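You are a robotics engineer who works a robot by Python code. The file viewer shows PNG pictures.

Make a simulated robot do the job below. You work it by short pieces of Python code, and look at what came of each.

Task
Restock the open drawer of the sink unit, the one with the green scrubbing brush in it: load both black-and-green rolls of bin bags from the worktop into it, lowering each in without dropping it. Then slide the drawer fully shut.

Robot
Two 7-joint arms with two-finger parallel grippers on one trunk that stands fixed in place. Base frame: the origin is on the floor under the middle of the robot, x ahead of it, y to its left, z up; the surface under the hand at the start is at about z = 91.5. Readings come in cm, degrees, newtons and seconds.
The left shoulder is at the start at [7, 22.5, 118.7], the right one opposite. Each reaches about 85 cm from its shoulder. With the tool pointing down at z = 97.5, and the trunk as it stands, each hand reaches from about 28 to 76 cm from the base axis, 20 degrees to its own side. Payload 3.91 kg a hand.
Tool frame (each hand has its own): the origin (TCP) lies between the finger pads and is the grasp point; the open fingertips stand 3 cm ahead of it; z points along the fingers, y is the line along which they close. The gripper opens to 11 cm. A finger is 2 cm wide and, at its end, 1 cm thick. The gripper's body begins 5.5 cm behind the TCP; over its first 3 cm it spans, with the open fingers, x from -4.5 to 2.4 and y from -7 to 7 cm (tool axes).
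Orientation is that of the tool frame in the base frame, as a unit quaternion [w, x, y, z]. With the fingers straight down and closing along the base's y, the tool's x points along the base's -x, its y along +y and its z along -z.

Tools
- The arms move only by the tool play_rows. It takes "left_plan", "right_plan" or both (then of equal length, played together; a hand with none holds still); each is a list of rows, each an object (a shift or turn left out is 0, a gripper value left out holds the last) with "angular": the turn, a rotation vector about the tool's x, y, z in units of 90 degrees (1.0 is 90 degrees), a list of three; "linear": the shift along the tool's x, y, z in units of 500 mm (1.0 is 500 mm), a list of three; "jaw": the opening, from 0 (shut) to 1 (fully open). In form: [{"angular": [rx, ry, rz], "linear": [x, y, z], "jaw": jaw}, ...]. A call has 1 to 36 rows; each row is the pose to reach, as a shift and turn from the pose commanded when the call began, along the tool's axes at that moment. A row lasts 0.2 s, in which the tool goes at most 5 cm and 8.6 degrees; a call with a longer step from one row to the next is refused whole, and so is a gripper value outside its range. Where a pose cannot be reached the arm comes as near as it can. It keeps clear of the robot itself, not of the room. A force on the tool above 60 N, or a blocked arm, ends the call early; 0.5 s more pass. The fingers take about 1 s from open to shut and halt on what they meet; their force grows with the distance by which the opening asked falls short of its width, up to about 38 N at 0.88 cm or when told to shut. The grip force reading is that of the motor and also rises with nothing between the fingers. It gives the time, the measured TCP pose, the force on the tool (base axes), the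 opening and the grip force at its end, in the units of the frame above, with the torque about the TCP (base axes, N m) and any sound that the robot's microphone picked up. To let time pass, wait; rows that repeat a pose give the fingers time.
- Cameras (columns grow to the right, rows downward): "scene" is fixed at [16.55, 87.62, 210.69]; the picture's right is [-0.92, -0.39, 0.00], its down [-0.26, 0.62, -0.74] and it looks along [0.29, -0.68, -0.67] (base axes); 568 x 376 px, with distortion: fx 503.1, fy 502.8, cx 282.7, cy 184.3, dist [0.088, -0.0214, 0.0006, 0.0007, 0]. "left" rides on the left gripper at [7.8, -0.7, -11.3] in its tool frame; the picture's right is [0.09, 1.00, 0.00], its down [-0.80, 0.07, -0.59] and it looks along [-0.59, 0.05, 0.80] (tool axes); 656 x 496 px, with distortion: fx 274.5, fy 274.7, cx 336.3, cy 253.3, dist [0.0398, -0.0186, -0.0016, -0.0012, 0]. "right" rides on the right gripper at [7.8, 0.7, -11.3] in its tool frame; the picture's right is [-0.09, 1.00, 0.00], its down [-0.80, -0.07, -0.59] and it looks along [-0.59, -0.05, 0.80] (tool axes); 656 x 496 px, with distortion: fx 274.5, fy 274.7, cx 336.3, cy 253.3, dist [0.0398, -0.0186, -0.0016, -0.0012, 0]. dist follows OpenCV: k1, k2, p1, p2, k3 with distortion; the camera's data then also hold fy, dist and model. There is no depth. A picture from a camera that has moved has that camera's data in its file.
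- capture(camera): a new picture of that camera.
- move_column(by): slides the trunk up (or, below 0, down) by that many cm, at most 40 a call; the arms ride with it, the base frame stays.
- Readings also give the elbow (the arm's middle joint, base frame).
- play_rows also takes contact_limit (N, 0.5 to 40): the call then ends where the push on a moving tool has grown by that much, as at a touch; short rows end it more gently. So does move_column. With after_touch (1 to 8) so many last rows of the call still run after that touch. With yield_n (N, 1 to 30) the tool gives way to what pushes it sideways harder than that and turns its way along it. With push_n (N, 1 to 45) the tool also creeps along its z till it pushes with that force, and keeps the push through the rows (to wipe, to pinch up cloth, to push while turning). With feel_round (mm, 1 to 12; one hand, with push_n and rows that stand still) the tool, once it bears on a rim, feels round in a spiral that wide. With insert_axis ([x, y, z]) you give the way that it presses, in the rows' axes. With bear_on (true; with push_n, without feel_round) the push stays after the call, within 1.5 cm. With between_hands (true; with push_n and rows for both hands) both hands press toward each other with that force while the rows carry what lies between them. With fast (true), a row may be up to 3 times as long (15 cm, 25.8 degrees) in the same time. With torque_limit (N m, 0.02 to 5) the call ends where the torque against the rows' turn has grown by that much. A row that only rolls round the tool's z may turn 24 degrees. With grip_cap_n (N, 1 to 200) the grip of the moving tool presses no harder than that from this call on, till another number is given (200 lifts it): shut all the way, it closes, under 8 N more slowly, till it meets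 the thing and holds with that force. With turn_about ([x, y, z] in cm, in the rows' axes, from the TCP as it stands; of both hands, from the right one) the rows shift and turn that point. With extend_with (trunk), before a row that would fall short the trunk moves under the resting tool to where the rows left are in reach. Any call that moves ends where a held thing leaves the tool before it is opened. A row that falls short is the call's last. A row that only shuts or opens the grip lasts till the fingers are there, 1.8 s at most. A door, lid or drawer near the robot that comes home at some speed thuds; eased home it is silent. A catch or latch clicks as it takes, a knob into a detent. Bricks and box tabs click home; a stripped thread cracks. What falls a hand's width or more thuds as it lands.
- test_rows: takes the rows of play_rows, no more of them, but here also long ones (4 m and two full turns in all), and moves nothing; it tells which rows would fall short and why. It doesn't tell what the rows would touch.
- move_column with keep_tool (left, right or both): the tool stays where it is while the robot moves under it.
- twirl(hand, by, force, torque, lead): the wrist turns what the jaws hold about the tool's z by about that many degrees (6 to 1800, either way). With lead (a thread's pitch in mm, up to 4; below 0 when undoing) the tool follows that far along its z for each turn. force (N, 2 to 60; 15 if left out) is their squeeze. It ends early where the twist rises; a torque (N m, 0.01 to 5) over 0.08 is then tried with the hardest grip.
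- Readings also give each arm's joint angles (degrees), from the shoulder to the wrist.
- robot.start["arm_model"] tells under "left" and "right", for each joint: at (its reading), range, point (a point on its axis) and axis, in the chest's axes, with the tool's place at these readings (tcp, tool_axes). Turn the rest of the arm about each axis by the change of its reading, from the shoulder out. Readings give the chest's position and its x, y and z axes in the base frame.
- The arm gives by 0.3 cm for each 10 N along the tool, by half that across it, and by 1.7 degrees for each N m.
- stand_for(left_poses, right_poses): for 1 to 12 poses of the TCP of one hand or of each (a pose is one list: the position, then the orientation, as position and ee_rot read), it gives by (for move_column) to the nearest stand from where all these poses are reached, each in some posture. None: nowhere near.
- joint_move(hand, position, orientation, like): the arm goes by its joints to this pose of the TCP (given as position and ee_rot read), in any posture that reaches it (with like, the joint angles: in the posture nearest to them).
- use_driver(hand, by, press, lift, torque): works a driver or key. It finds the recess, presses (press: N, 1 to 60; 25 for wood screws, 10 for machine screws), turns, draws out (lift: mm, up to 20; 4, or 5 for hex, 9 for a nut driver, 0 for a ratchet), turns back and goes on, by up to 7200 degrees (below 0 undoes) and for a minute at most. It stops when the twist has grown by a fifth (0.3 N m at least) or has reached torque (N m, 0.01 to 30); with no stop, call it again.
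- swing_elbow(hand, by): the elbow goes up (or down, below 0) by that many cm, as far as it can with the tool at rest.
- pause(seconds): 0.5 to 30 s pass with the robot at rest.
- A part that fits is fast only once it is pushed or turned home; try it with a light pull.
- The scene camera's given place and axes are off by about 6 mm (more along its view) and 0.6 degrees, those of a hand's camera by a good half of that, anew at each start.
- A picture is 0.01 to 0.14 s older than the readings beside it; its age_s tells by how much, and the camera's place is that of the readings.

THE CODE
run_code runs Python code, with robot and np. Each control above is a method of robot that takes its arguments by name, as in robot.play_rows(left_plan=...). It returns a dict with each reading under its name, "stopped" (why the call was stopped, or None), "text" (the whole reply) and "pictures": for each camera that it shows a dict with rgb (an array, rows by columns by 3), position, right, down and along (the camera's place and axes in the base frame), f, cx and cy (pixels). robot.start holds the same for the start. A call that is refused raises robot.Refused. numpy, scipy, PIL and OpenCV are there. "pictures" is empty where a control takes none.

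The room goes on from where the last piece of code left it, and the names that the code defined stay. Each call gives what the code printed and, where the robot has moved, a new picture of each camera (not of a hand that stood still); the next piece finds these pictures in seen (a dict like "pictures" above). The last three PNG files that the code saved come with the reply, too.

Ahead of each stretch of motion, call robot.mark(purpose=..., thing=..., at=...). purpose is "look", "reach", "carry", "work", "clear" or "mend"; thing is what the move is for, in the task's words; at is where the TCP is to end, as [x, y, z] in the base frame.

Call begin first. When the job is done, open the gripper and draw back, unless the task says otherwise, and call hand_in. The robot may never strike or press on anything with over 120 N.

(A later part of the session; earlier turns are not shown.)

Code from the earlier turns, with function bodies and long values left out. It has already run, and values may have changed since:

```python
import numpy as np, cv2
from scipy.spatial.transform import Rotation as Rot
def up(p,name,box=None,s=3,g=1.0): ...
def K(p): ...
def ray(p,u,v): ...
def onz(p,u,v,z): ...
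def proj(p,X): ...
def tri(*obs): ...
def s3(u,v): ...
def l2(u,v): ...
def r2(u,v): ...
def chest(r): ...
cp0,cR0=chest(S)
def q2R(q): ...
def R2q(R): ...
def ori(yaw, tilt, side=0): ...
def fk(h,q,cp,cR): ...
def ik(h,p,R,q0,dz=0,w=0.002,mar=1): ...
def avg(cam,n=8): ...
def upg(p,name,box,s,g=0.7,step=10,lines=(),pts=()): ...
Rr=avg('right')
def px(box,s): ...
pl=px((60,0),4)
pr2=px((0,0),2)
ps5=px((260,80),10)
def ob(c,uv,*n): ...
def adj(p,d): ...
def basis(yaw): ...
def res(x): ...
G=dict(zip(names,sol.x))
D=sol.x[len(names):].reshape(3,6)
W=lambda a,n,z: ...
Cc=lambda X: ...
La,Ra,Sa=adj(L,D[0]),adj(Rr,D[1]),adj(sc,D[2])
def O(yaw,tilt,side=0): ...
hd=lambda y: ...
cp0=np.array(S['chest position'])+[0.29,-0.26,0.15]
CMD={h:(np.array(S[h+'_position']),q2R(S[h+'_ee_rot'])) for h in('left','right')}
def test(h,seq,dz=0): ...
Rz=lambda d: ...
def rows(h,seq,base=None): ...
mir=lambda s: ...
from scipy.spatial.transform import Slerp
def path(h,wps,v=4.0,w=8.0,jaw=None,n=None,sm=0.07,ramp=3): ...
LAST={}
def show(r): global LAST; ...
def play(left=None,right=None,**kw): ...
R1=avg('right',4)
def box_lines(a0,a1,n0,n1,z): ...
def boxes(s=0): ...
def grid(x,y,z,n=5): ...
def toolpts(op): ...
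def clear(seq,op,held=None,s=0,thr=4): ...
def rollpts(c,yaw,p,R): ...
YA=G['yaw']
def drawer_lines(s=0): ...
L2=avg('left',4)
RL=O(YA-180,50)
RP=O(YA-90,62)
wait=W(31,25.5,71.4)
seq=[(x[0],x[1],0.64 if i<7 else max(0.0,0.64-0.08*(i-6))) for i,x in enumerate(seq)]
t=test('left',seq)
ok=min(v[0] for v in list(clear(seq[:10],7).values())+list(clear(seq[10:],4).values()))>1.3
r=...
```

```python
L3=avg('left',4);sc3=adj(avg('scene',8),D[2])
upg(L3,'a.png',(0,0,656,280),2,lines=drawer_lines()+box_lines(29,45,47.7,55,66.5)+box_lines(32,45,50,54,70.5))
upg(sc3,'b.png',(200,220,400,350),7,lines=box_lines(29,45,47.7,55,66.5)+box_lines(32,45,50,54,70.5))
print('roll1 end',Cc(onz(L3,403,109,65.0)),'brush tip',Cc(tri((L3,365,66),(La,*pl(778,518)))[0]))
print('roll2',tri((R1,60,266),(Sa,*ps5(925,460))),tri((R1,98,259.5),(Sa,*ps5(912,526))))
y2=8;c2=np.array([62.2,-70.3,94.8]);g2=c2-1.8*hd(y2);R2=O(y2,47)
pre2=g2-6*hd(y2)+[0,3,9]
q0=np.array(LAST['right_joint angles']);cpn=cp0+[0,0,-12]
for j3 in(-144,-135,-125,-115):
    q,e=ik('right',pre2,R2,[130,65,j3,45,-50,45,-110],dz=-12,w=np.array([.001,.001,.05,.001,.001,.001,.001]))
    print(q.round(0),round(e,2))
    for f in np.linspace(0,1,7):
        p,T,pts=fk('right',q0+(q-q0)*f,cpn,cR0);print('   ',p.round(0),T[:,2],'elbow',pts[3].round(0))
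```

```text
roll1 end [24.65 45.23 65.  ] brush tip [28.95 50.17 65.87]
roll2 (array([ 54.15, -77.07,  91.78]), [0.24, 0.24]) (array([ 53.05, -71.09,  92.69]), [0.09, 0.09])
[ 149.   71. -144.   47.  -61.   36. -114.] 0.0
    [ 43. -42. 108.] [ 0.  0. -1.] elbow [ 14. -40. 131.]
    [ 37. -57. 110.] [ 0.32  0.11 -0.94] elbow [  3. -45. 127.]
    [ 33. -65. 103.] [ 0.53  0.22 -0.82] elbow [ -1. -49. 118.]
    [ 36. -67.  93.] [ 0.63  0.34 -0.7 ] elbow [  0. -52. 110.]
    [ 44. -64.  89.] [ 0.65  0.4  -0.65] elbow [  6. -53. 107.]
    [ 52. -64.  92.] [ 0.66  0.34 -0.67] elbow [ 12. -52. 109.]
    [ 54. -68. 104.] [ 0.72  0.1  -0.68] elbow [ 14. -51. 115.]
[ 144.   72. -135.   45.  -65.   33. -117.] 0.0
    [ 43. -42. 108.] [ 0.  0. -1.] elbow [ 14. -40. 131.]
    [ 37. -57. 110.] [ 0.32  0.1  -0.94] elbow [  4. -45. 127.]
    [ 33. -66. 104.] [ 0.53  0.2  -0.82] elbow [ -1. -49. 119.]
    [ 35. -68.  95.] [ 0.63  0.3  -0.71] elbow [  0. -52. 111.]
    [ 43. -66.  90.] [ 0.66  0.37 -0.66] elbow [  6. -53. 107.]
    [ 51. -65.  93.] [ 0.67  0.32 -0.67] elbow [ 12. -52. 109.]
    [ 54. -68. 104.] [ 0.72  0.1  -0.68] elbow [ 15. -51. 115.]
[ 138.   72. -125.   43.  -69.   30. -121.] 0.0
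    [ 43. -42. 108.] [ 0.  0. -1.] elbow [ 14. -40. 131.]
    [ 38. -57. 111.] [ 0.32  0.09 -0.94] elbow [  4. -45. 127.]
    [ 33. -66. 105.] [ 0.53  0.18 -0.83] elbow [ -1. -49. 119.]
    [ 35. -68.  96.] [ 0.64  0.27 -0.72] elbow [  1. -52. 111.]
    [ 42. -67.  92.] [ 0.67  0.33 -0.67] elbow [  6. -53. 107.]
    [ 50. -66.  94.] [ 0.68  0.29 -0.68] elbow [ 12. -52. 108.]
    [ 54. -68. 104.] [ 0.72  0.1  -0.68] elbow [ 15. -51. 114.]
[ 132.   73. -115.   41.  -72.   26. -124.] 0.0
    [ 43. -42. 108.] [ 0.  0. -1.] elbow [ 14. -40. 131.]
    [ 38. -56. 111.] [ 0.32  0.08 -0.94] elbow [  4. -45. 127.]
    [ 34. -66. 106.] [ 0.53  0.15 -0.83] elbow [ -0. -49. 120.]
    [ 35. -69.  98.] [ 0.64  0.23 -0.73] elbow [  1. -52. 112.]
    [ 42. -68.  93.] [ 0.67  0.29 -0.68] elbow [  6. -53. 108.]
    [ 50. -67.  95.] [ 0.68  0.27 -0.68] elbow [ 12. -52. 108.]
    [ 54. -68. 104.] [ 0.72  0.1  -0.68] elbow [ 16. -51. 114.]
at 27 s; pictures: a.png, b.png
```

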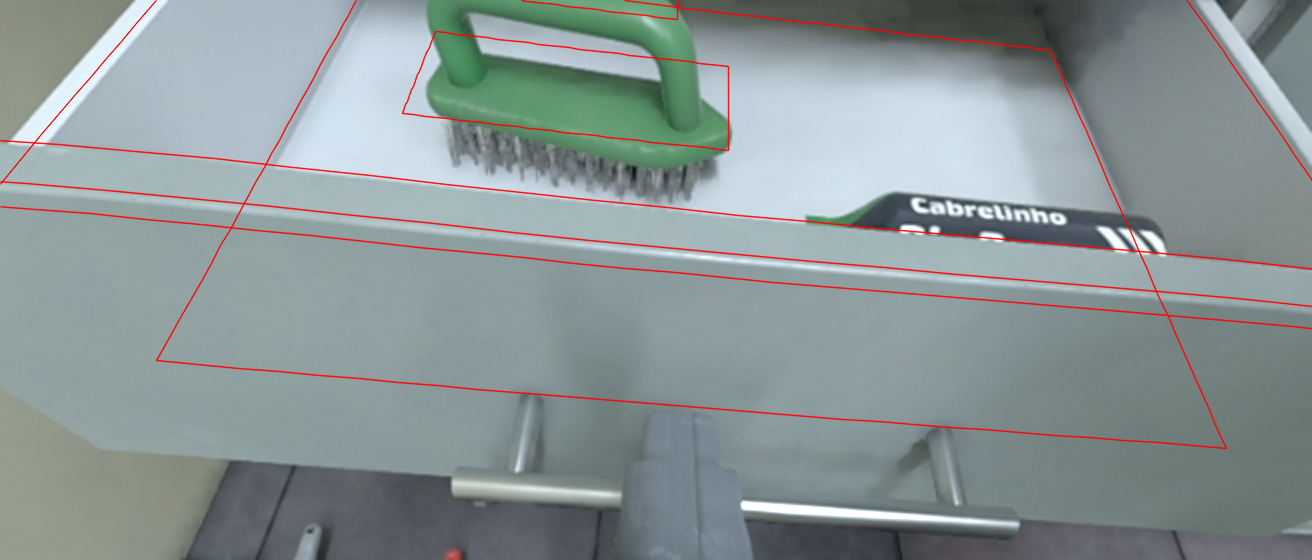

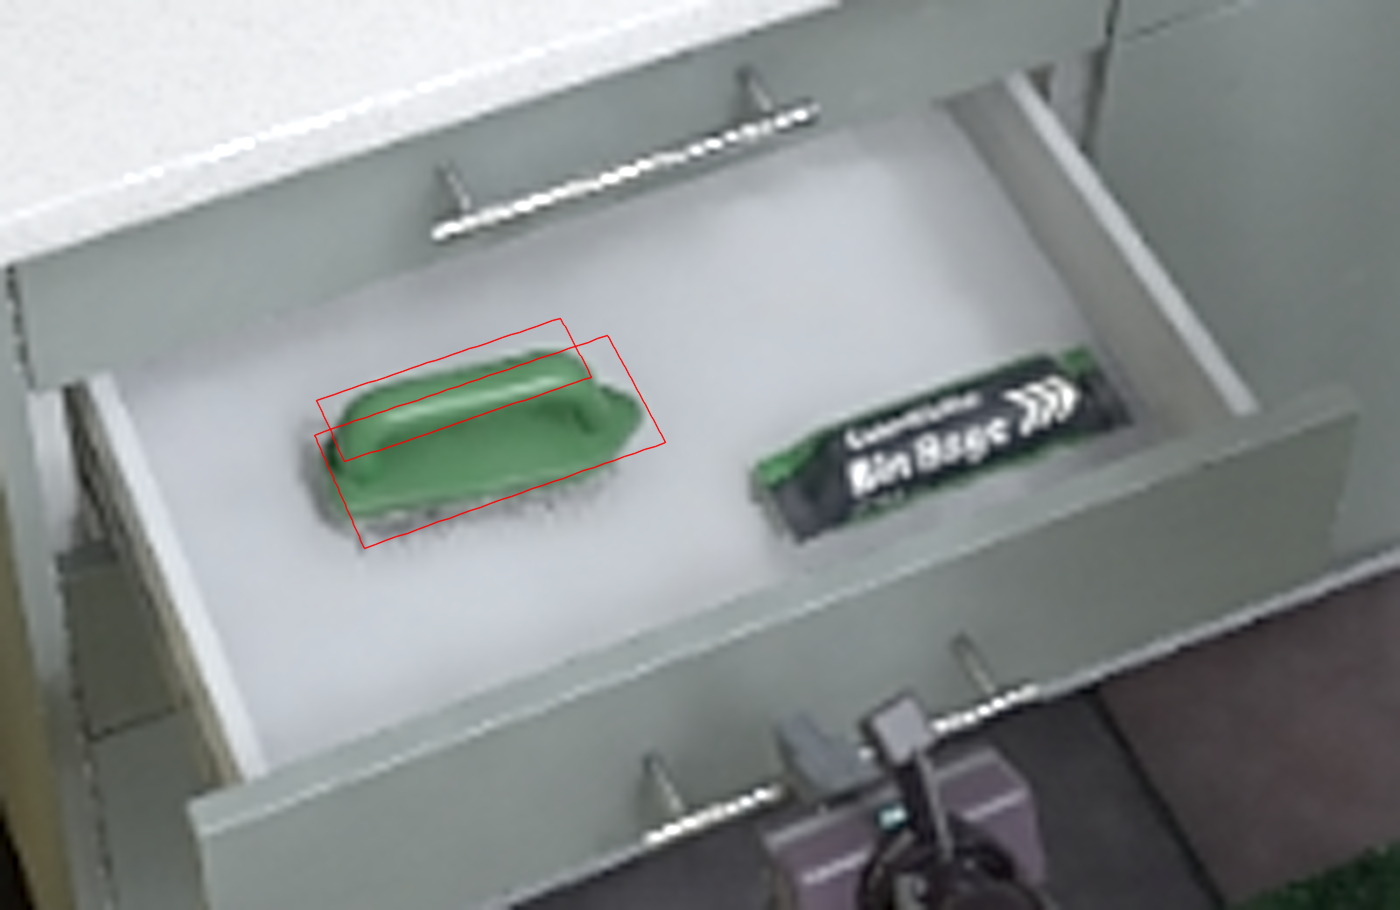

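```python
cands=[]
for back,lat,z in((6,3,108),(8,6,108),(8,6,111),(8,10,108),(8,10,111),(6,14,110)):
  for yaw,tilt in((8,47),(-10,50),(-10,60)):
    p=g2-back*hd(y2)+[0,lat,0];p[2]=z
    for j3 in(-135,-115,-95,-75):
        q,e=ik('right',p,O(yaw,tilt),[130,65,j3,45,-50,45,-110],dz=-12,w=np.array([.001,.001,.05,.001,.001,.001,.001]),mar=3)
        if e>.1: continue
        tr=np.array([fk('right',q0+(q-q0)*f,cpn,cR0)[0] for f in np.linspace(0,1,25)])
        print(back,lat,z,yaw,tilt,q.round(0),'zmin %.1f zmax %.1f len %.0f'%(tr[:,2].min(),tr[:,2].max(),np.linalg.norm(np.diff(tr,axis=0),axis=1).sum()))
p0=CMD['right'][0]
s0=[(p0+(pre2-p0)*f,ori(8*f,47*f)@Rz(-180*f)) for f in(.25,.5,.75,1)]+[(g2,R2),(g2+[-2,3,6],R2)]
for mid in([(W(38,42.3,99),O(45,47))],[(W(20,43,99),O(45,47)),(W(30,42.3,88),O(45,47))],[(W(16,40,99),O(30,47)),(W(20,40,88),O(45,47))]):
    print(test('right',s0+mid+[(W(38,42.3,78),O(45,47)),(W(38,42.3,66),O(45,47))]))
```

```text
6 3 108 8 47 [ 143.   65. -135.   37.  -69.   38. -120.] zmin 90.2 zmax 110.4 len 72
6 3 108 8 47 [ 133.   64. -115.   27.  -78.   29. -130.] zmin 92.3 zmax 111.1 len 69
6 3 108 -10 50 [ 157.   78. -135.   61.  -65.    9.  -99.] zmin 92.8 zmax 110.9 len 70
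6 3 108 -10 50 [ 143.   80. -115.   59.  -69.    4. -102.] zmin 95.7 zmax 111.3 len 64
6 3 108 -10 50 [ 128.   80.  -95.   58.  -72.    0. -105.] zmin 98.5 zmax 111.7 len 59
6 3 108 -10 50 [ 112.   80.  -75.   56.  -74.   -4. -108.] zmin 101.2 zmax 112.0 len 54
6 3 108 -10 60 [ 165.   89. -135.   70.  -59.    2. -102.] zmin 95.2 zmax 111.9 len 69
6 3 108 -10 60 [ 145.   89. -115.   70.  -59.    1. -102.] zmin 98.0 zmax 111.9 len 62
6 3 108 -10 60 [ 125.   90.  -95.   70.  -59.    1. -102.] zmin 100.8 zmax 111.8 len 55
6 3 108 -10 60 [ 105.   90.  -75.   70.  -60.    1. -102.] zmin 103.5 zmax 111.6 len 48
8 6 108 8 47 [ 156.   75. -135.   53.  -74.   25. -117.] zmin 93.2 zmax 111.0 len 67
8 6 108 8 47 [ 143.   76. -115.   50.  -79.   18. -121.] zmin 95.7 zmax 111.5 len 63
8 6 108 -10 50 [ 166.   85. -135.   71.  -71.    1.  -97.] zmin 94.2 zmax 111.4 len 68
8 6 108 -10 50 [ 148.   86. -115.   70.  -73.   -1.  -98.] zmin 96.9 zmax 111.5 len 62
8 6 108 -10 50 [130.  86. -95.  70. -74.  -3. -99.] zmin 99.5 zmax 111.6 len 56
8 6 108 -10 50 [ 112.   86.  -75.   69.  -76.   -5. -100.] zmin 102.1 zmax 111.6 len 50
8 6 108 -10 60 [ 167.   96. -129.   79.  -66.   -6. -101.] zmin 96.7 zmax 112.5 len 67
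8 6 108 -10 60 [ 151.   95. -115.   80.  -64.   -4. -100.] zmin 98.7 zmax 112.1 len 61
8 6 108 -10 60 [128.  95. -95.  80. -62.  -2. -98.] zmin 101.5 zmax 111.7 len 53
8 6 108 -10 60 [106.  95. -75.  81. -60.  -1. -97.] zmin 104.1 zmax 111.3 len 45
8 6 111 8 47 [ 155.   70. -135.   48.  -76.   28. -118.] zmin 93.3 zmax 111.0 len 70
8 6 111 8 47 [ 146.   71. -118.   44.  -81.   21. -122.] zmin 95.5 zmax 111.4 len 66
8 6 111 -10 50 [ 166.   80. -135.   67.  -73.    4.  -96.] zmin 94.8 zmax 111.3 len 69
8 6 111 -10 50 [ 151.   82. -115.   66.  -76.   -0.  -99.] zmin 97.4 zmax 111.6 len 63
8 6 111 -10 50 [ 134.   82.  -95.   65.  -78.   -4. -100.] zmin 100.2 zmax 111.8 len 57
8 6 111 -10 50 [ 118.   82.  -75.   64.  -80.   -7. -102.] zmin 102.9 zmax 112.1 len 52
8 6 111 -10 60 [ 167.   92. -128.   76.  -68.   -4. -100.] zmin 97.6 zmax 112.3 len 66
8 6 111 -10 60 [ 153.   92. -115.   76.  -67.   -4.  -99.] zmin 99.5 zmax 112.2 len 61
8 6 111 -10 60 [133.  91. -95.  77. -67.  -3. -99.] zmin 102.3 zmax 112.0 len 54
8 6 111 -10 60 [112.  92. -75.  77. -66.  -2. -98.] zmin 105.1 zmax 111.9 len 47
8 10 108 8 47 [ 162.   80. -135.   66.  -75.   17. -110.] zmin 94.4 zmax 111.0 len 65
8 10 108 8 47 [ 147.   81. -115.   65.  -79.   13. -112.] zmin 96.8 zmax 111.3 len 60
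8 10 108 -10 50 [ 167.   88. -133.   80.  -74.   -4.  -91.] zmin 94.7 zmax 111.2 len 66
8 10 108 -10 50 [ 150.   88. -115.   80.  -74.   -5.  -91.] zmin 97.0 zmax 111.2 len 60
8 10 108 -10 50 [131.  88. -95.  80. -75.  -5. -92.] zmin 99.6 zmax 111.1 len 54
8 10 108 -10 50 [111.  88. -75.  80. -76.  -6. -92.] zmin 102.1 zmax 110.9 len 47
8 10 108 -10 60 [ 167.   99. -128.   88.  -68.  -10.  -95.] zmin 96.8 zmax 112.2 len 66
8 10 108 -10 60 [ 151.   97. -115.   89.  -66.   -8.  -94.] zmin 98.6 zmax 111.7 len 60
8 10 108 -10 60 [128.  97. -95.  89. -63.  -6. -92.] zmin 101.3 zmax 111.2 len 51
8 10 108 -10 60 [105.  97. -75.  90. -60.  -4. -90.] zmin 103.8 zmax 110.7 len 43
8 10 111 8 47 [ 162.   75. -135.   62.  -77.   21. -110.] zmin 94.9 zmax 111.0 len 66
8 10 111 8 47 [ 150.   77. -117.   60.  -81.   15. -113.] zmin 97.1 zmax 111.3 len 62
8 10 111 -10 50 [ 167.   83. -132.   77.  -75.   -1.  -90.] zmin 95.5 zmax 111.1 len 66
8 10 111 -10 50 [ 152.   84. -115.   76.  -77.   -3.  -91.] zmin 97.7 zmax 111.2 len 61
8 10 111 -10 50 [135.  85. -95.  76. -79.  -6. -92.] zmin 100.4 zmax 111.3 len 55
8 10 111 -10 50 [117.  84. -75.  75. -81.  -8. -93.] zmin 102.9 zmax 111.4 len 49
8 10 111 -10 60 [ 167.   94. -126.   85.  -70.   -8.  -93.] zmin 97.8 zmax 112.0 len 65
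8 10 111 -10 60 [ 154.   94. -115.   86.  -69.   -7.  -93.] zmin 99.4 zmax 111.8 len 60
8 10 111 -10 60 [133.  93. -95.  86. -67.  -6. -92.] zmin 102.2 zmax 111.5 len 52
8 10 111 -10 60 [112.  93. -75.  86. -66.  -5. -91.] zmin 104.8 zmax 111.2 len 45
6 14 110 8 47 [ 162.   77. -135.   72.  -73.   17. -101.] zmin 94.8 zmax 110.5 len 65
6 14 110 8 47 [ 147.   79. -115.   70.  -77.   13. -104.] zmin 97.2 zmax 110.8 len 60
6 14 110 8 47 [ 131.   79.  -95.   69.  -81.    9. -106.] zmin 99.5 zmax 111.0 len 55
6 14 110 -10 50 [ 166.   82. -135.   84.  -72.   -2.  -81.] zmin 94.5 zmax 110.5 len 66
6 14 110 -10 50 [ 149.   83. -115.   84.  -74.   -5.  -83.] zmin 96.9 zmax 110.5 len 60
6 14 110 -10 50 [131.  84. -95.  83. -76.  -7. -84.] zmin 99.4 zmax 110.5 len 54
6 14 110 -10 50 [113.  84. -75.  83. -78.  -9. -85.] zmin 101.8 zmax 110.4 len 48
6 14 110 -10 60 [ 167.   93. -131.   92.  -66.  -10.  -86.] zmin 96.4 zmax 111.1 len 66
6 14 110 -10 60 [ 150.   92. -115.   93.  -65.  -10.  -85.] zmin 98.4 zmax 110.9 len 60
6 14 110 -10 60 [129.  92. -95.  93. -64.  -9. -85.] zmin 101.0 zmax 110.6 len 52
6 14 110 -10 60 [108.  92. -75.  93. -64.  -8. -84.] zmin 103.4 zmax 110.2 len 45
right hand would fall short: row 8, 9 (row 8: joint 1, 2 at its end (1 is at the shoulder); short by 3.9 cm and 0.0 degrees; another posture of the arm reaches the last pose; with extend_with the robot looks for a place from which the rows are in reach)
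right hand would fall short: row 9, 10 (row 9: joint 1, 2 at its end (1 is at the shoulder); short by 2.4 cm and 0.0 degrees; another posture of the arm reaches the last pose; with extend_with the robot looks for a place from which the rows are in reach)
right hand would fall short: row 7, 8 (row 7: joint 4, 5 at its end (1 is at the shoulder); short by 5.0 cm and 2.0 degrees; another posture of the arm reaches the last pose; with extend_with the robot looks for a place from which the rows are in reach)
at 27 s; pictures: scene
```

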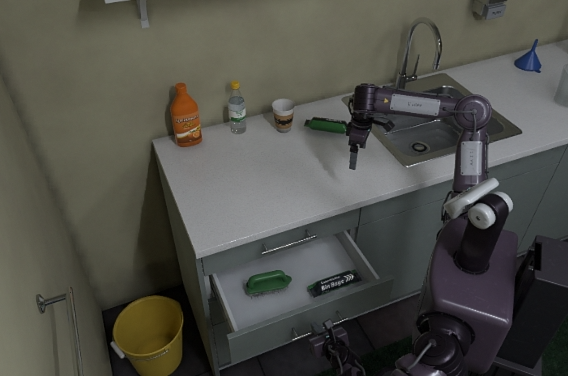

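```python
pre2=g2-6*hd(y2)+[0,4,0];pre2[2]=105.0;Rp2=O(-6,51)
q,e=ik('right',pre2,Rp2,[115,78,-78,55,-72,0,-108],dz=-12,w=np.array([.001,.001,.05,.001,.001,.001,.001]),mar=3)
print(q.round(0),e)
TP=np.concatenate(list(toolpts(11).values()));rp=grid((-9.6,9.6),(-2.5,2.5),(-2.4,2.4),9)@Rz(y2).T+[c2[0],c2[1],93.9]
zm=[];dm=[];zt=[]
for f in np.linspace(0,1,30):
    p,T,_=fk('right',q0+(q-q0)*f,cpn,cR0);X=p+TP@T.T;zm.append(X[:,2].min());zt.append(p[2]);dm.append(np.linalg.norm(X[:,None]-rp[None],axis=2).min())
print(min(zt),min(zm),min(dm))
qq=q.copy();sl=Slerp([0,1],Rot.from_matrix([Rp2,R2]))
for f in np.linspace(0.1,1,10):
    qq,e2=ik('right',pre2+(g2-pre2)*f,sl(f).as_matrix(),qq,dz=-12);print(qq.round(0),round(e2,2))
if e<.1 and min(zm)>95 and min(dm)>3:
    robot.mark(purpose='reach',thing='roll of bin bags beside the sink',at=[float(x) for x in g2])
    try:
        r=robot.joint_move(hand='right',position=[float(x) for x in pre2],orientation=R2q(Rp2),like=[float(x) for x in q])
        CMD['right']=(pre2,Rp2);show(r)
    except robot.Refused as ex: print('REF',ex)
```

```text
[ 109.   84.  -78.   63.  -69.    2. -107.] 7.984623018396672e-05
100.22757032147356 93.78822856703971 2.3407527717657586
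[ 108.   83.  -79.   60.  -68.    4. -109.] 0.0
[ 107.   82.  -80.   57.  -67.    6. -112.] 0.0
[ 106.   80.  -80.   53.  -67.    8. -114.] 0.0
[ 105.   78.  -81.   49.  -66.   10. -117.] 0.0
[ 105.   76.  -82.   45.  -66.   13. -120.] 0.0
[ 104.   73.  -84.   40.  -66.   15. -123.] 0.0
[ 104.   70.  -86.   33.  -66.   19. -126.] 0.0
[ 105.   65.  -92.   24.  -65.   25. -129.] 0.0
[ 106.   60. -105.   18.  -61.   37. -126.] 0.0
[ 104.   57. -117.   14.  -52.   48. -119.] 0.0
at 27 s; pictures: none, as the robot has not moved
```

```python
def jcheck(q):
    zm=[];dm=[];zt=[]
    for f in np.linspace(0,1,24):
        p,T,_=fk('right',q0+(q-q0)*f,cpn,cR0);X=p+TP[::3]@T.T;zm.append(X[:,2].min());zt.append(p[2]);dm.append(np.linalg.norm(X[:,None]-rp[None,::2],axis=2).min())
    return np.array([min(zt),min(zm),min(dm)])
for back,lat,z in((5,5,108),(6,6,110),(5,9,109)):
  for yaw,tilt in((0,50),(-8,52),(-8,58)):
    p=g2-back*hd(y2)+[0,lat,0];p[2]=z
    for j3 in(-80,-65,-50):
        q,e=ik('right',p,O(yaw,tilt),[110,80,j3,60,-70,0,-105],dz=-12,w=np.array([.001,.001,.05,.001,.001,.001,.001]),mar=3)
        if e<.1: print(back,lat,z,yaw,tilt,q.round(0),jcheck(q))
```

```text
5 5 108 0 50 [ 116.   77.  -80.   52.  -76.    4. -116.] [100.22  93.71   2.18]
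5 5 108 0 50 [ 106.   76.  -65.   50.  -79.   -1. -118.] [102.1   95.79   3.36]
5 5 108 -8 52 [ 114.   82.  -80.   63.  -71.   -1. -104.] [100.91  94.54   3.13]
5 5 108 -8 52 [ 102.   81.  -65.   62.  -73.   -4. -106.] [102.82  96.63   4.23]
5 5 108 -8 52 [  91.   80.  -50.   61.  -75.   -7. -107.] [104.48  98.53   5.15]
5 5 108 -8 58 [ 111.   87.  -80.   70.  -62.    1. -101.] [102.2   95.9    3.72]
5 5 108 -8 58 [  97.   87.  -65.   70.  -63.    0. -102.] [104.04  97.93   4.72]
5 5 108 -8 58 [  83.   87.  -50.   70.  -64.   -1. -103.] [105.65  99.78   5.64]
6 6 110 0 50 [ 120.   77.  -80.   54.  -80.    2. -114.] [101.27  94.64   3.53]
6 6 110 -8 52 [ 118.   82.  -80.   64.  -75.   -3. -103.] [101.89  95.38   4.46]
6 6 110 -8 52 [ 106.   81.  -65.   64.  -76.   -6. -104.] [103.78  97.5    5.6 ]
6 6 110 -8 52 [  94.   80.  -50.   63.  -78.   -9. -106.] [105.56  99.45   6.59]
6 6 110 -8 58 [ 115.   88.  -80.   72.  -66.   -1. -100.] [103.18  96.72   5.11]
6 6 110 -8 58 [ 101.   87.  -65.   72.  -67.   -2. -101.] [105.07  98.84   6.19]
6 6 110 -8 58 [  87.   87.  -50.   71.  -68.   -3. -102.] [106.77 100.74   7.18]
5 9 109 0 50 [ 117.   80.  -80.   64.  -77.    2. -106.] [101.09  94.55   2.69]
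5 9 109 0 50 [ 105.   80.  -65.   63.  -79.   -1. -108.] [102.85  96.53   3.76]
5 9 109 0 50 [  95.   78.  -51.   62.  -81.   -5. -110.] [104.4   98.26   4.69]
5 9 109 -8 52 [115.  84. -80.  73. -72.  -4. -96.] [101.37  94.95   3.39]
5 9 109 -8 52 [102.  83. -65.  72. -74.  -6. -97.] [103.15  96.95   4.37]
5 9 109 -8 52 [ 90.  82. -50.  71. -76.  -8. -99.] [104.81  98.77   5.29]
5 9 109 -8 58 [112.  89. -80.  79. -64.  -3. -95.] [102.5   96.12   3.85]
5 9 109 -8 58 [ 98.  89. -65.  79. -64.  -3. -95.] [104.27  98.12   4.88]
5 9 109 -8 58 [ 83.  89. -50.  79. -64.  -3. -95.] [105.87  99.89   5.85]
at 27 s; pictures: none, as the robot has not moved
```

```python
pre2=g2-6*hd(y2)+[0,5,0];pre2[2]=109.5;Rp2=O(-7,52)
q,e=ik('right',pre2,Rp2,[100,80,-56,60,-75,-5,-105],dz=-12,w=np.array([.001,.001,.05,.001,.001,.001,.001]),mar=3)
c=jcheck(q);print(q.round(0),e,c)
if e<.1 and c[1]>97.5 and c[2]>5:
    robot.mark(purpose='reach',thing='roll of bin bags beside the sink',at=[float(x) for x in g2])
    try:
        r=robot.joint_move(hand='right',position=[float(x) for x in pre2],orientation=R2q(Rp2),like=[float(x) for x in q])
        CMD['right']=(pre2,Rp2);show(r)
    except robot.Refused as ex: print('REF',ex)
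```

```text
[  99.   80.  -56.   60.  -77.   -7. -109.] 2.0305070571622862e-05 [104.7   98.53   6.03]
t 32.7 stopped None
left [40.06, 3.92, 71.62] cab [31.15 25.49 71.62] err [0.1  0.11 0.22] [ 0.15 -0.07  0.09] F [0.1, -0.3, -0.4] T [0.02, -0.01, -0.04] open 0.0 7.3 
   q [66.0, 54.5, -125.5, 124.1, 28.8, -26.8, -123.6] elbow cab [ 49.06 -15.97  98.2 ]
right [54.63, -66.28, 109.5] cab [ -8.07  85.51 109.5 ] err [0.15 0.11 0.  ] [-0.02 -0.05 -0.02] F [-0.4, 0.0, -0.3] T [0.02, 0.0, 0.0] open 11.0 0.0 
   q [97.4, 80.1, -54.0, 59.6, -77.2, -7.1, -108.9] elbow cab [-26.88  46.31 108.82]
['trunk travel left (down, up): [-56.2, 37.8]', 'chest position: [0.42, -0.19, 107.23]', 'chest axes: [[1.0, 0.0, -0.003], [0.0, 1.0, 0.0016], [0.003, -0.0016, 1.0]]']
at 33 s; pictures: scene, right
```

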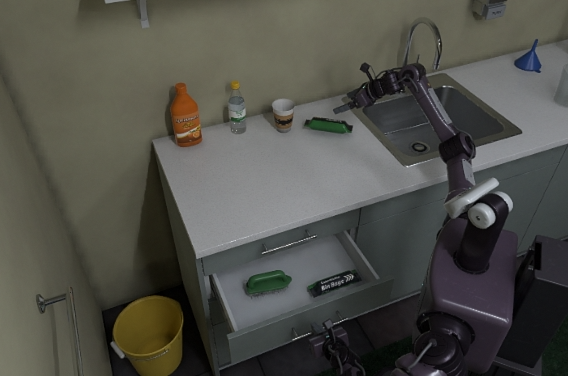

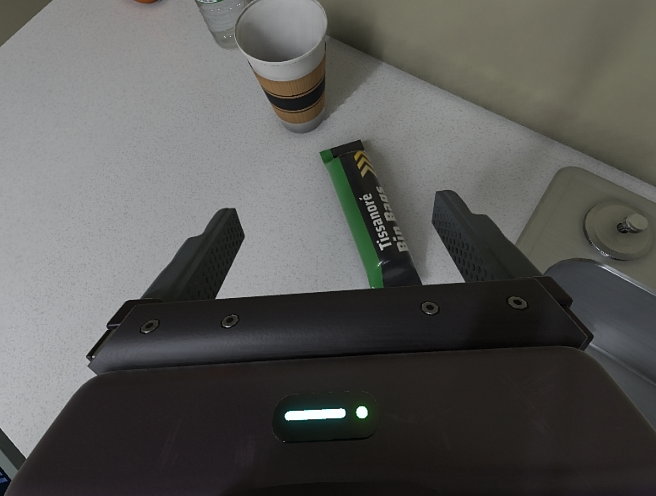

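```python
R3=avg('right',4);sc4=adj(avg('scene',8),D[2])
for n,uv in dict(fl=(319.5,152),fr=(361,139.5),l=(369.5,286),r=(421,283),ml=(347,222),mr=(393,208)).items(): print(n,onz(R3,*uv,93.9))
print('near',onz(R1,60,266,93.9),onz(R1,98,259.5,93.9),onz(Rr,*pr2(250,431),93.9),onz(Rr,*pr2(311,419),93.9))
print(tri((R3,319.5,152),(Sa,*ps5(440,460))),tri((R3,361,139.5),(Sa,*ps5(463,395))))
print('cup',onz(R3,302,133,91.4),tri((R3,281,28),(Sa,*ps5(232,245))))
def rect(c,yaw,l,w,z):
    cs=[np.array([c[0],c[1],z])+Rz(yaw)@[a*l/2,b*w/2,0] for a,b in((1,1),(1,-1),(-1,-1),(-1,1))];return [(cs[i],cs[(i+1)%4]) for i in range(4)]
upg(R3,'a.png',(220,0,500,310),4,lines=rect(c2,y2,19,5,93.9)+[(W(-30,G['nb'],91.4),W(40,G['nb'],91.4))])
upg(sc4,'b.png',(260,60,400,160),9,lines=rect(c2,y2,19,5,93.9))
```

```text
fl [ 71.36 -66.41  93.9 ]
fr [ 71.93 -71.64  93.9 ]
l [ 54.26 -68.95  93.9 ]
r [ 53.58 -74.21  93.9 ]
ml [ 61.79 -67.98  93.9 ]
mr [ 62.37 -73.35  93.9 ]
near [ 52.84 -74.67  93.9 ] [ 52.32 -69.85  93.9 ] [ 52.8 -74.5  93.9] [ 52.21 -69.58  93.9 ]
(array([ 71.16, -66.41,  94.12]), [0.03, 0.03]) (array([ 72.12, -71.68,  93.59]), [0.04, 0.04])
cup [ 76.61 -64.54  91.4 ] (array([ 79.41, -65.11, 102.76]), [0.13, 0.13])
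at 33 s; pictures: a.png, b.png
```

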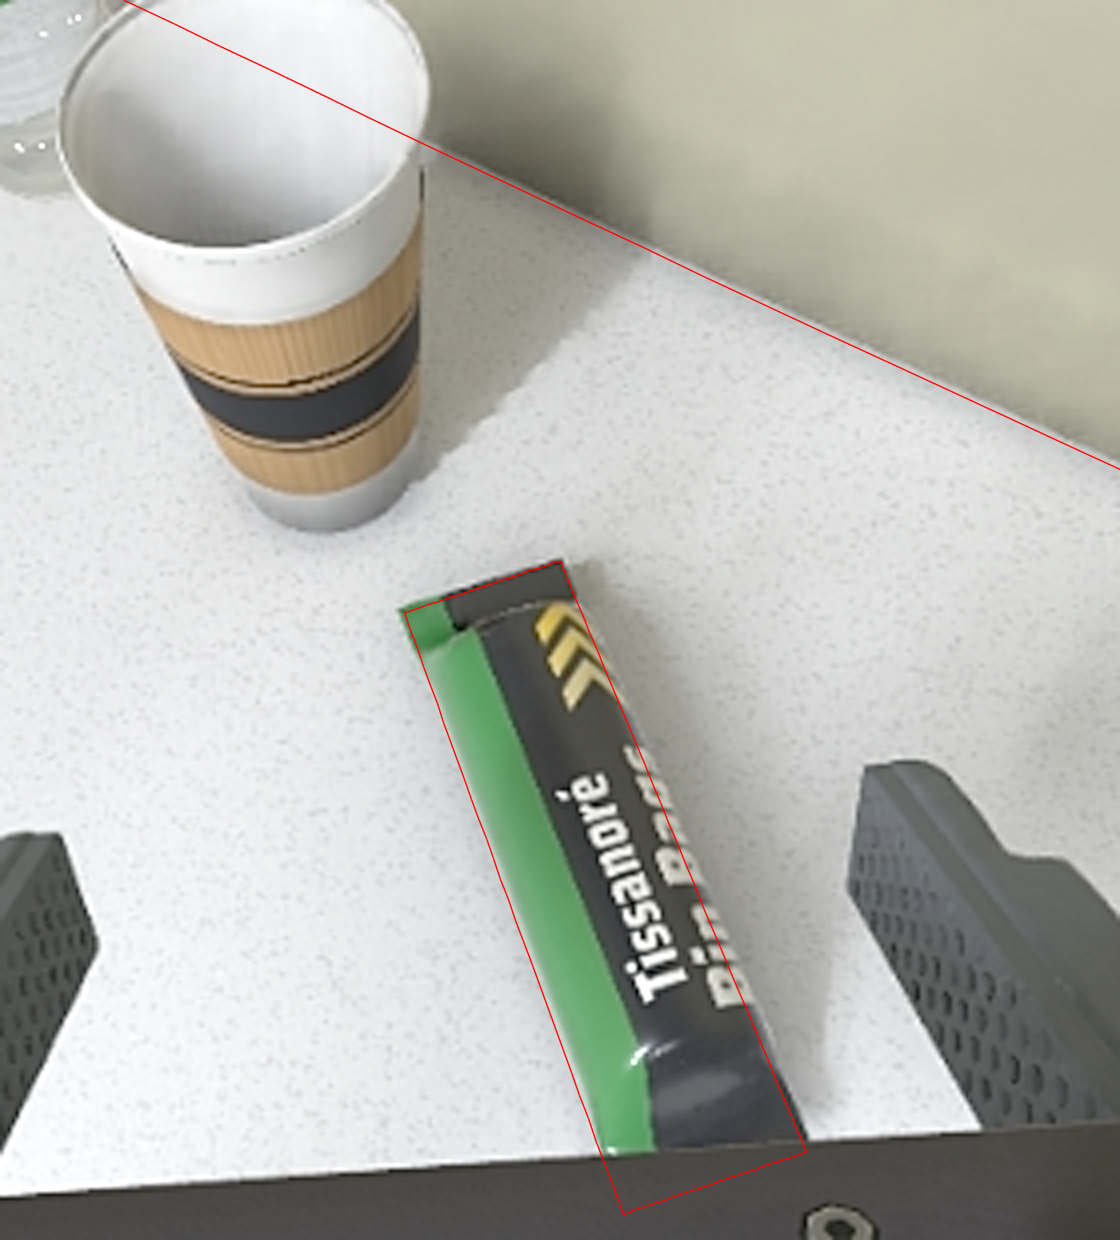

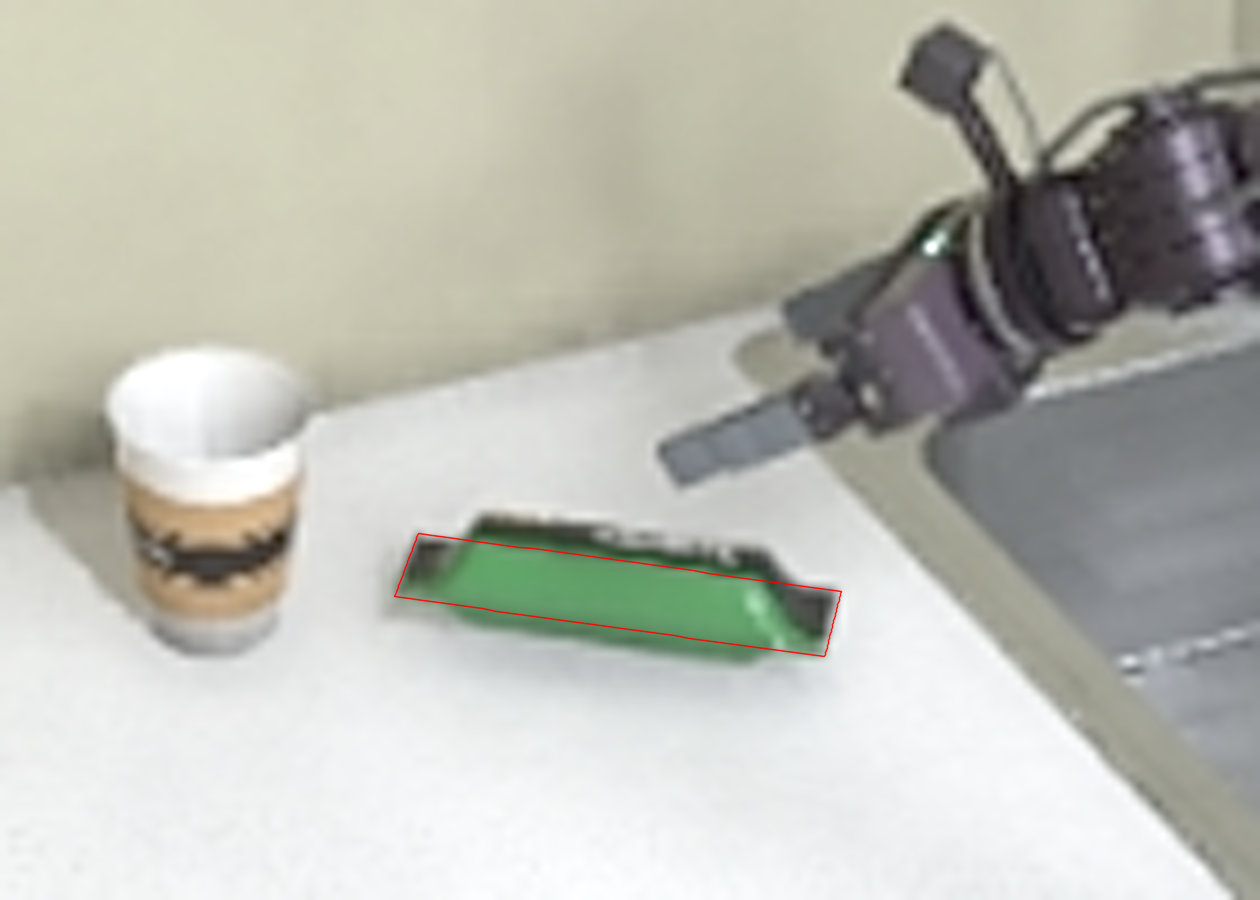

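```python
c2=np.array([62.1,-70.55,94.85]);y2=9
for off,tilt in((1.8,47),(2.2,50),(2.8,50),(3,54)):
    g2=c2-off*hd(y2);R2=O(y2,tilt)
    seq=path('right',[(g2-3*hd(y2)+[0,0.3,6.5],O(y2-3,tilt+1)),(g2,R2)],v=2.0,w=4,jaw=0.75)
    print(off,tilt,len(seq),test('right',seq))
    print('   ',test('right',seq+[(g2-3*hd(y2)+[0,1,6],R2),(W(10,60,101),O(25,tilt)),(W(39,42,99),O(YA,tilt)),(W(39,42,78),O(YA,tilt)),(W(39,42,65),O(YA,tilt))]))
```

```text
1.8 47 12 every row is in reach
    every row is in reach
2.2 50 12 every row is in reach
    every row is in reach
2.8 50 12 every row is in reach
    every row is in reach
3 54 12 every row is in reach
    every row is in reach
at 33 s; pictures: scene
```

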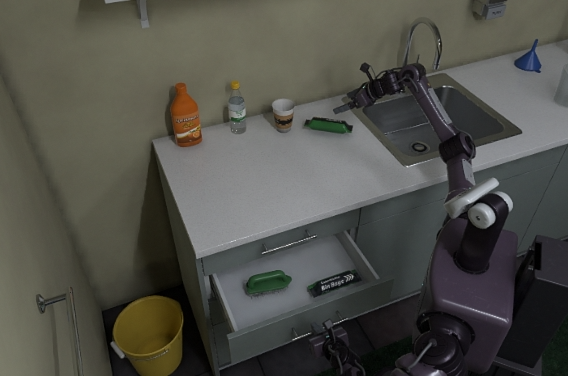

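```python
g2=c2-2.2*hd(y2);R2=O(y2,50)
seq=path('right',[(g2-3*hd(y2)+[0,0.3,6.5],O(y2-3,51)),(g2,R2)],v=2.0,w=4,jaw=0.75,ramp=4)
t=test('right',seq);print(t)
if 'every row' in t:
    robot.mark(purpose='reach',thing='roll of bin bags beside the sink',at=[float(x) for x in g2])
    r=play(right=seq)
    if not r['stopped'] and np.linalg.norm(r['right_ft_force'])<4 and np.linalg.norm(np.array(r['right_position'])-g2)<0.8:
        r=play(right=[(*CMD['right'],0.0)],grip_cap_n=25)
```

```text
every row is in reach
t 36.5 stopped None
left [40.05, 3.91, 71.62] cab [31.14 25.49 71.62] err [0.09 0.1  0.22] [ 0.24 -0.01 -0.02] F [0.2, 0.8, -0.5] T [-0.01, 0.0, -0.01] open 0.0 7.3 
   q [65.8, 54.4, -125.5, 124.0, 29.0, -26.7, -123.8] elbow cab [ 49.25 -15.8   98.2 ]
right [59.91, -70.94, 94.83] cab [-7.61 92.54 94.83] err [-0.02 -0.05 -0.02] [ 0.26 -0.18 -0.03] F [-0.9, 1.4, -0.8] T [-0.03, 0.0, -0.01] open 8.34 0.0 
   q [104.1, 60.2, -112.2, 17.5, -51.5, 47.1, -120.9] elbow cab [-17.27  50.1  110.05]
["right joints allow a turn about the tool's z of: [290.0, -80.0]", 'trunk travel left (down, up): [-56.2, 37.8]', 'chest position: [0.43, -0.13, 107.27]', 'chest axes: [[1.0, 0.0, -0.0034], [0.0, 1.0, 0.0017], [0.0034, -0.0017, 1.0]]']
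t 38.5 stopped None
left [40.07, 3.91, 71.61] cab [31.15 25.51 71.61] err [0.11 0.1  0.21] [ 0.24 -0.01 -0.02] F [-0.3, -0.5, -0.8] T [0.03, 0.02, 0.04] open 0.0 6.7 
   q [65.8, 54.4, -125.5, 124.0, 29.0, -26.7, -123.8] elbow cab [ 49.25 -15.8   98.2 ]
right [60.03, -71.03, 94.81] cab [-7.59 92.69 94.81] err [ 0.1  -0.14 -0.04] [ 0.23  0.18 -0.02] F [0.2, 0.5, 0.3] T [-0.04, 0.01, -0.05] open 5.01 23.1 
   q [104.1, 59.7, -113.4, 16.7, -51.0, 48.2, -120.3] elbow cab [-16.93  50.13 109.93]
["right joints allow a turn about the tool's z of: [290.0, -80.0]", 'trunk travel left (down, up): [-56.2, 37.8]', 'chest position: [0.44, -0.13, 107.27]', 'chest axes: [[1.0, 0.0, -0.0036], [0.0, 1.0, 0.0017], [0.0036, -0.0017, 1.0]]']
at 39 s; pictures: scene, right
```

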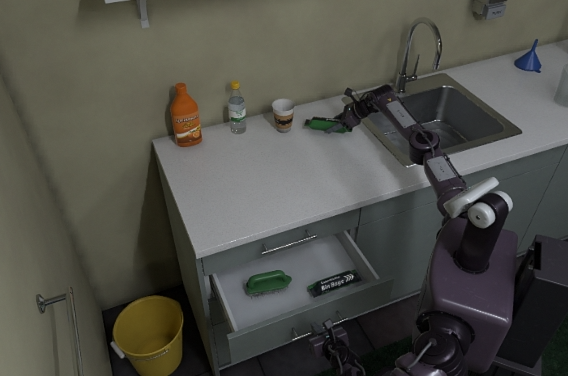

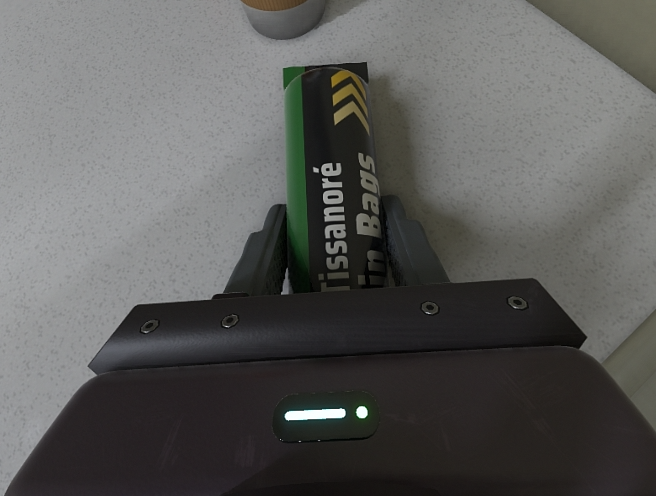

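```python
held2=rollpts(c2,y2,*CMD['right']);RR=O(YA,50);Rg=seen['right']
wps=[(g2-3*hd(y2)+[0,2,6.5],R2),(W(12,62,101),O(26,50)),(W(35,42.5,99),O(YA,50)),(W(39.8,42.3,91),RR),(W(39.8,42.3,78),RR)]
seq=path('right',wps,v=4.0,w=7.5,sm=0.035,ramp=4)
cl=clear(seq[3:],5,held2);t=test('right',seq+[(W(39.8,42.3,65),RR)])
dc=min(np.linalg.norm((x[0]+held2@x[1].T)[:,:2]-[79.4,-65.1],axis=1).min() for x in seq)-4.4
print(len(seq),cl,t,'cup',dc)
q=LAST['right_joint angles'];worst=99
for x in seq:
    q,e=ik('right',x[0],x[1],q,dz=-12);pts=fk('right',q,cpn,cR0)[2]
    A=Cc(np.linspace(pts[3],pts[4],10));d=np.linalg.norm(np.maximum(0,np.c_[G['nf']-A[:,1],A[:,2]-G['zt']]),axis=1).min();worst=min(worst,d)
    print(Cc(x[0]).round(0),q.round(0),round(e,2),Cc(pts[3]).round(0),Cc(pts[4]).round(0),round(d,1))
if 'every row' in t and min([v[0] for v in cl.values()]+[9])>2.3 and dc>2.5 and worst>8:
    robot.mark(purpose='carry',thing='second roll of bin bags',at=[float(x) for x in W(39.8,42.3,66)])
    r=play(right=seq)
    R4=avg('right',4);upg(R4,'a.png',(0,0,656,400),2,lines=drawer_lines()+box_lines(29,45,47.7,55,66.5))
    upg(avg('scene',6),'b.png',(190,160,410,350),6)
```

```text
27 {('body', 'uh'): (4.0, 23)} every row is in reach cup 4.120613016977506
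[-8. 92. 95.] [ 105.   61. -111.   20.  -54.   45. -122.] 0.0 [-18.  50. 111.] [-19.  79. 113.] 19.3
[-8. 92. 97.] [ 109.   64. -109.   24.  -57.   41. -124.] 0.0 [-19.  50. 111.] [-19.  78. 115.] 20.0
[-8. 90. 99.] [ 114.   68. -107.   31.  -62.   35. -125.] 0.0 [-21.  49. 112.] [-20.  77. 117.] 20.7
[ -7.  88. 101.] [ 120.   75. -104.   44.  -65.   26. -123.] 0.0 [-25.  48. 111.] [-21.  75. 119.] 20.6
[ -5.  84. 101.] [ 121.   81. -102.   59.  -66.   21. -118.] 0.0 [-28.  46. 110.] [-20.  72. 119.] 19.7
[ -3.  81. 101.] [ 122.   86. -101.   71.  -66.   18. -113.] 0.0 [-29.  45. 109.] [-18.  69. 119.] 19.1
[ -0.  78. 101.] [ 122.   89. -100.   80.  -65.   16. -108.] 0.0 [-30.  44. 108.] [-16.  67. 119.] 18.8
[  2.  75. 101.] [ 123.   91. -100.   89.  -65.   14. -104.] 0.0 [-31.  44. 107.] [-15.  64. 118.] 18.6
[  5.  72. 101.] [ 123.   92. -100.   96.  -64.   13. -100.] 0.0 [-31.  43. 107.] [-13.  62. 118.] 18.4
[  7.  69. 101.] [ 123.   93. -100.  103.  -63.   12.  -95.] 0.0 [-32.  43. 107.] [-11.  59. 118.] 18.4
[  9.  65. 101.] [ 123.   92. -100.  109.  -62.   10.  -91.] 0.0 [-31.  43. 107.] [ -9.  57. 118.] 18.4
[ 12.  62. 101.] [ 123.   91. -100.  114.  -60.    9.  -87.] 0.0 [-31.  44. 107.] [ -7.  55. 118.] 18.6
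[ 15.  60. 101.] [ 122.   88. -101.  117.  -58.    8.  -83.] 0.0 [-30.  44. 108.] [ -4.  53. 118.] 18.8
[ 18.  57. 100.] [ 121.   84. -101.  119.  -56.    6.  -79.] 0.0 [-29.  46. 109.] [ -2.  51. 117.] 19.3
[ 21.  55. 100.] [ 120.   79. -102.  121.  -53.    4.  -76.] 0.0 [-27.  47. 110.] [  1.  50. 117.] 20.0
[ 24.  52. 100.] [ 119.   74. -102.  121.  -51.    3.  -73.] 0.0 [-24.  48. 112.] [  4.  48. 117.] 20.8
[ 27.  49. 100.] [ 118.   68. -102.  121.  -49.    1.  -70.] 0.0 [-22.  49. 113.] [  7.  47. 117.] 21.7
[30. 47. 99.] [ 116.   62. -101.  119.  -47.   -1.  -68.] 0.0 [-18.  50. 114.] [ 10.  45. 116.] 22.6
[33. 44. 99.] [ 115.   55. -101.  117.  -45.   -2.  -66.] 0.0 [-15.  50. 114.] [ 13.  44. 116.] 23.2
[36. 43. 97.] [ 112.   49. -102.  114.  -42.   -5.  -66.] 0.0 [-12.  50. 114.] [ 16.  43. 114.] 23.1
[38. 42. 94.] [ 107.   45. -104.  111.  -38.   -8.  -69.] 0.0 [ -9.  51. 113.] [ 18.  43. 111.] 21.5
[39. 42. 90.] [ 103.   42. -106.  108.  -33.  -11.  -71.] 0.0 [ -8.  51. 112.] [ 19.  44. 107.] 18.3
[40. 42. 86.] [  99.   41. -109.  106.  -28.  -13.  -75.] 0.0 [ -7.  51. 110.] [ 20.  44. 103.] 14.8
[40. 42. 82.] [  95.   40. -111.  105.  -24.  -15.  -78.] 0.0 [ -6.  51. 108.] [ 20.  44. 100.] 12.0
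[40. 42. 80.] [  92.   39. -112.  103.  -20.  -15.  -80.] 0.0 [ -6.  51. 107.] [20. 44. 97.] 10.4
[40. 42. 78.] [  91.   39. -113.  102.  -18.  -16.  -82.] 0.0 [ -6.  51. 107.] [20. 44. 96.] 9.5
[40. 42. 78.] [  90.   38. -113.  101.  -18.  -16.  -82.] 0.0 [ -6.  51. 106.] [20. 44. 95.] 9.3
t 44.9 stopped None
left [40.05, 3.95, 71.55] cab [31.16 25.46 71.55] err [0.09 0.14 0.15] [0.19 0.02 0.07] F [0.1, 0.2, -0.7] T [0.03, 0.0, 0.01] open 0.0 7.8 
   q [65.8, 54.4, -125.5, 124.1, 29.0, -26.8, -123.9] elbow cab [ 49.22 -15.82  97.82]
right [58.13, -1.97, 78.08] cab [39.8  42.42 78.08] err [ 0.08 -0.09  0.08] [-0.11  0.04  0.08] F [-0.7, -0.4, -3.3] T [-0.03, 0.04, 0.02] open 5.01 23.4 
   q [87.2, 39.8, -109.6, 101.1, -19.2, -16.0, -84.9] elbow cab [ -6.24  50.61 104.58]
["right joints allow a turn about the tool's z of: [330.0, -110.0]", 'trunk travel left (down, up): [-56.2, 37.8]', 'chest position: [0.39, -0.02, 107.39]', 'chest axes: [[1.0, 0.0, -0.0041], [0.0, 1.0, -0.0001], [0.0041, 0.0001, 1.0]]']
at 45 s; pictures: scene, right, a.png, b.png
```

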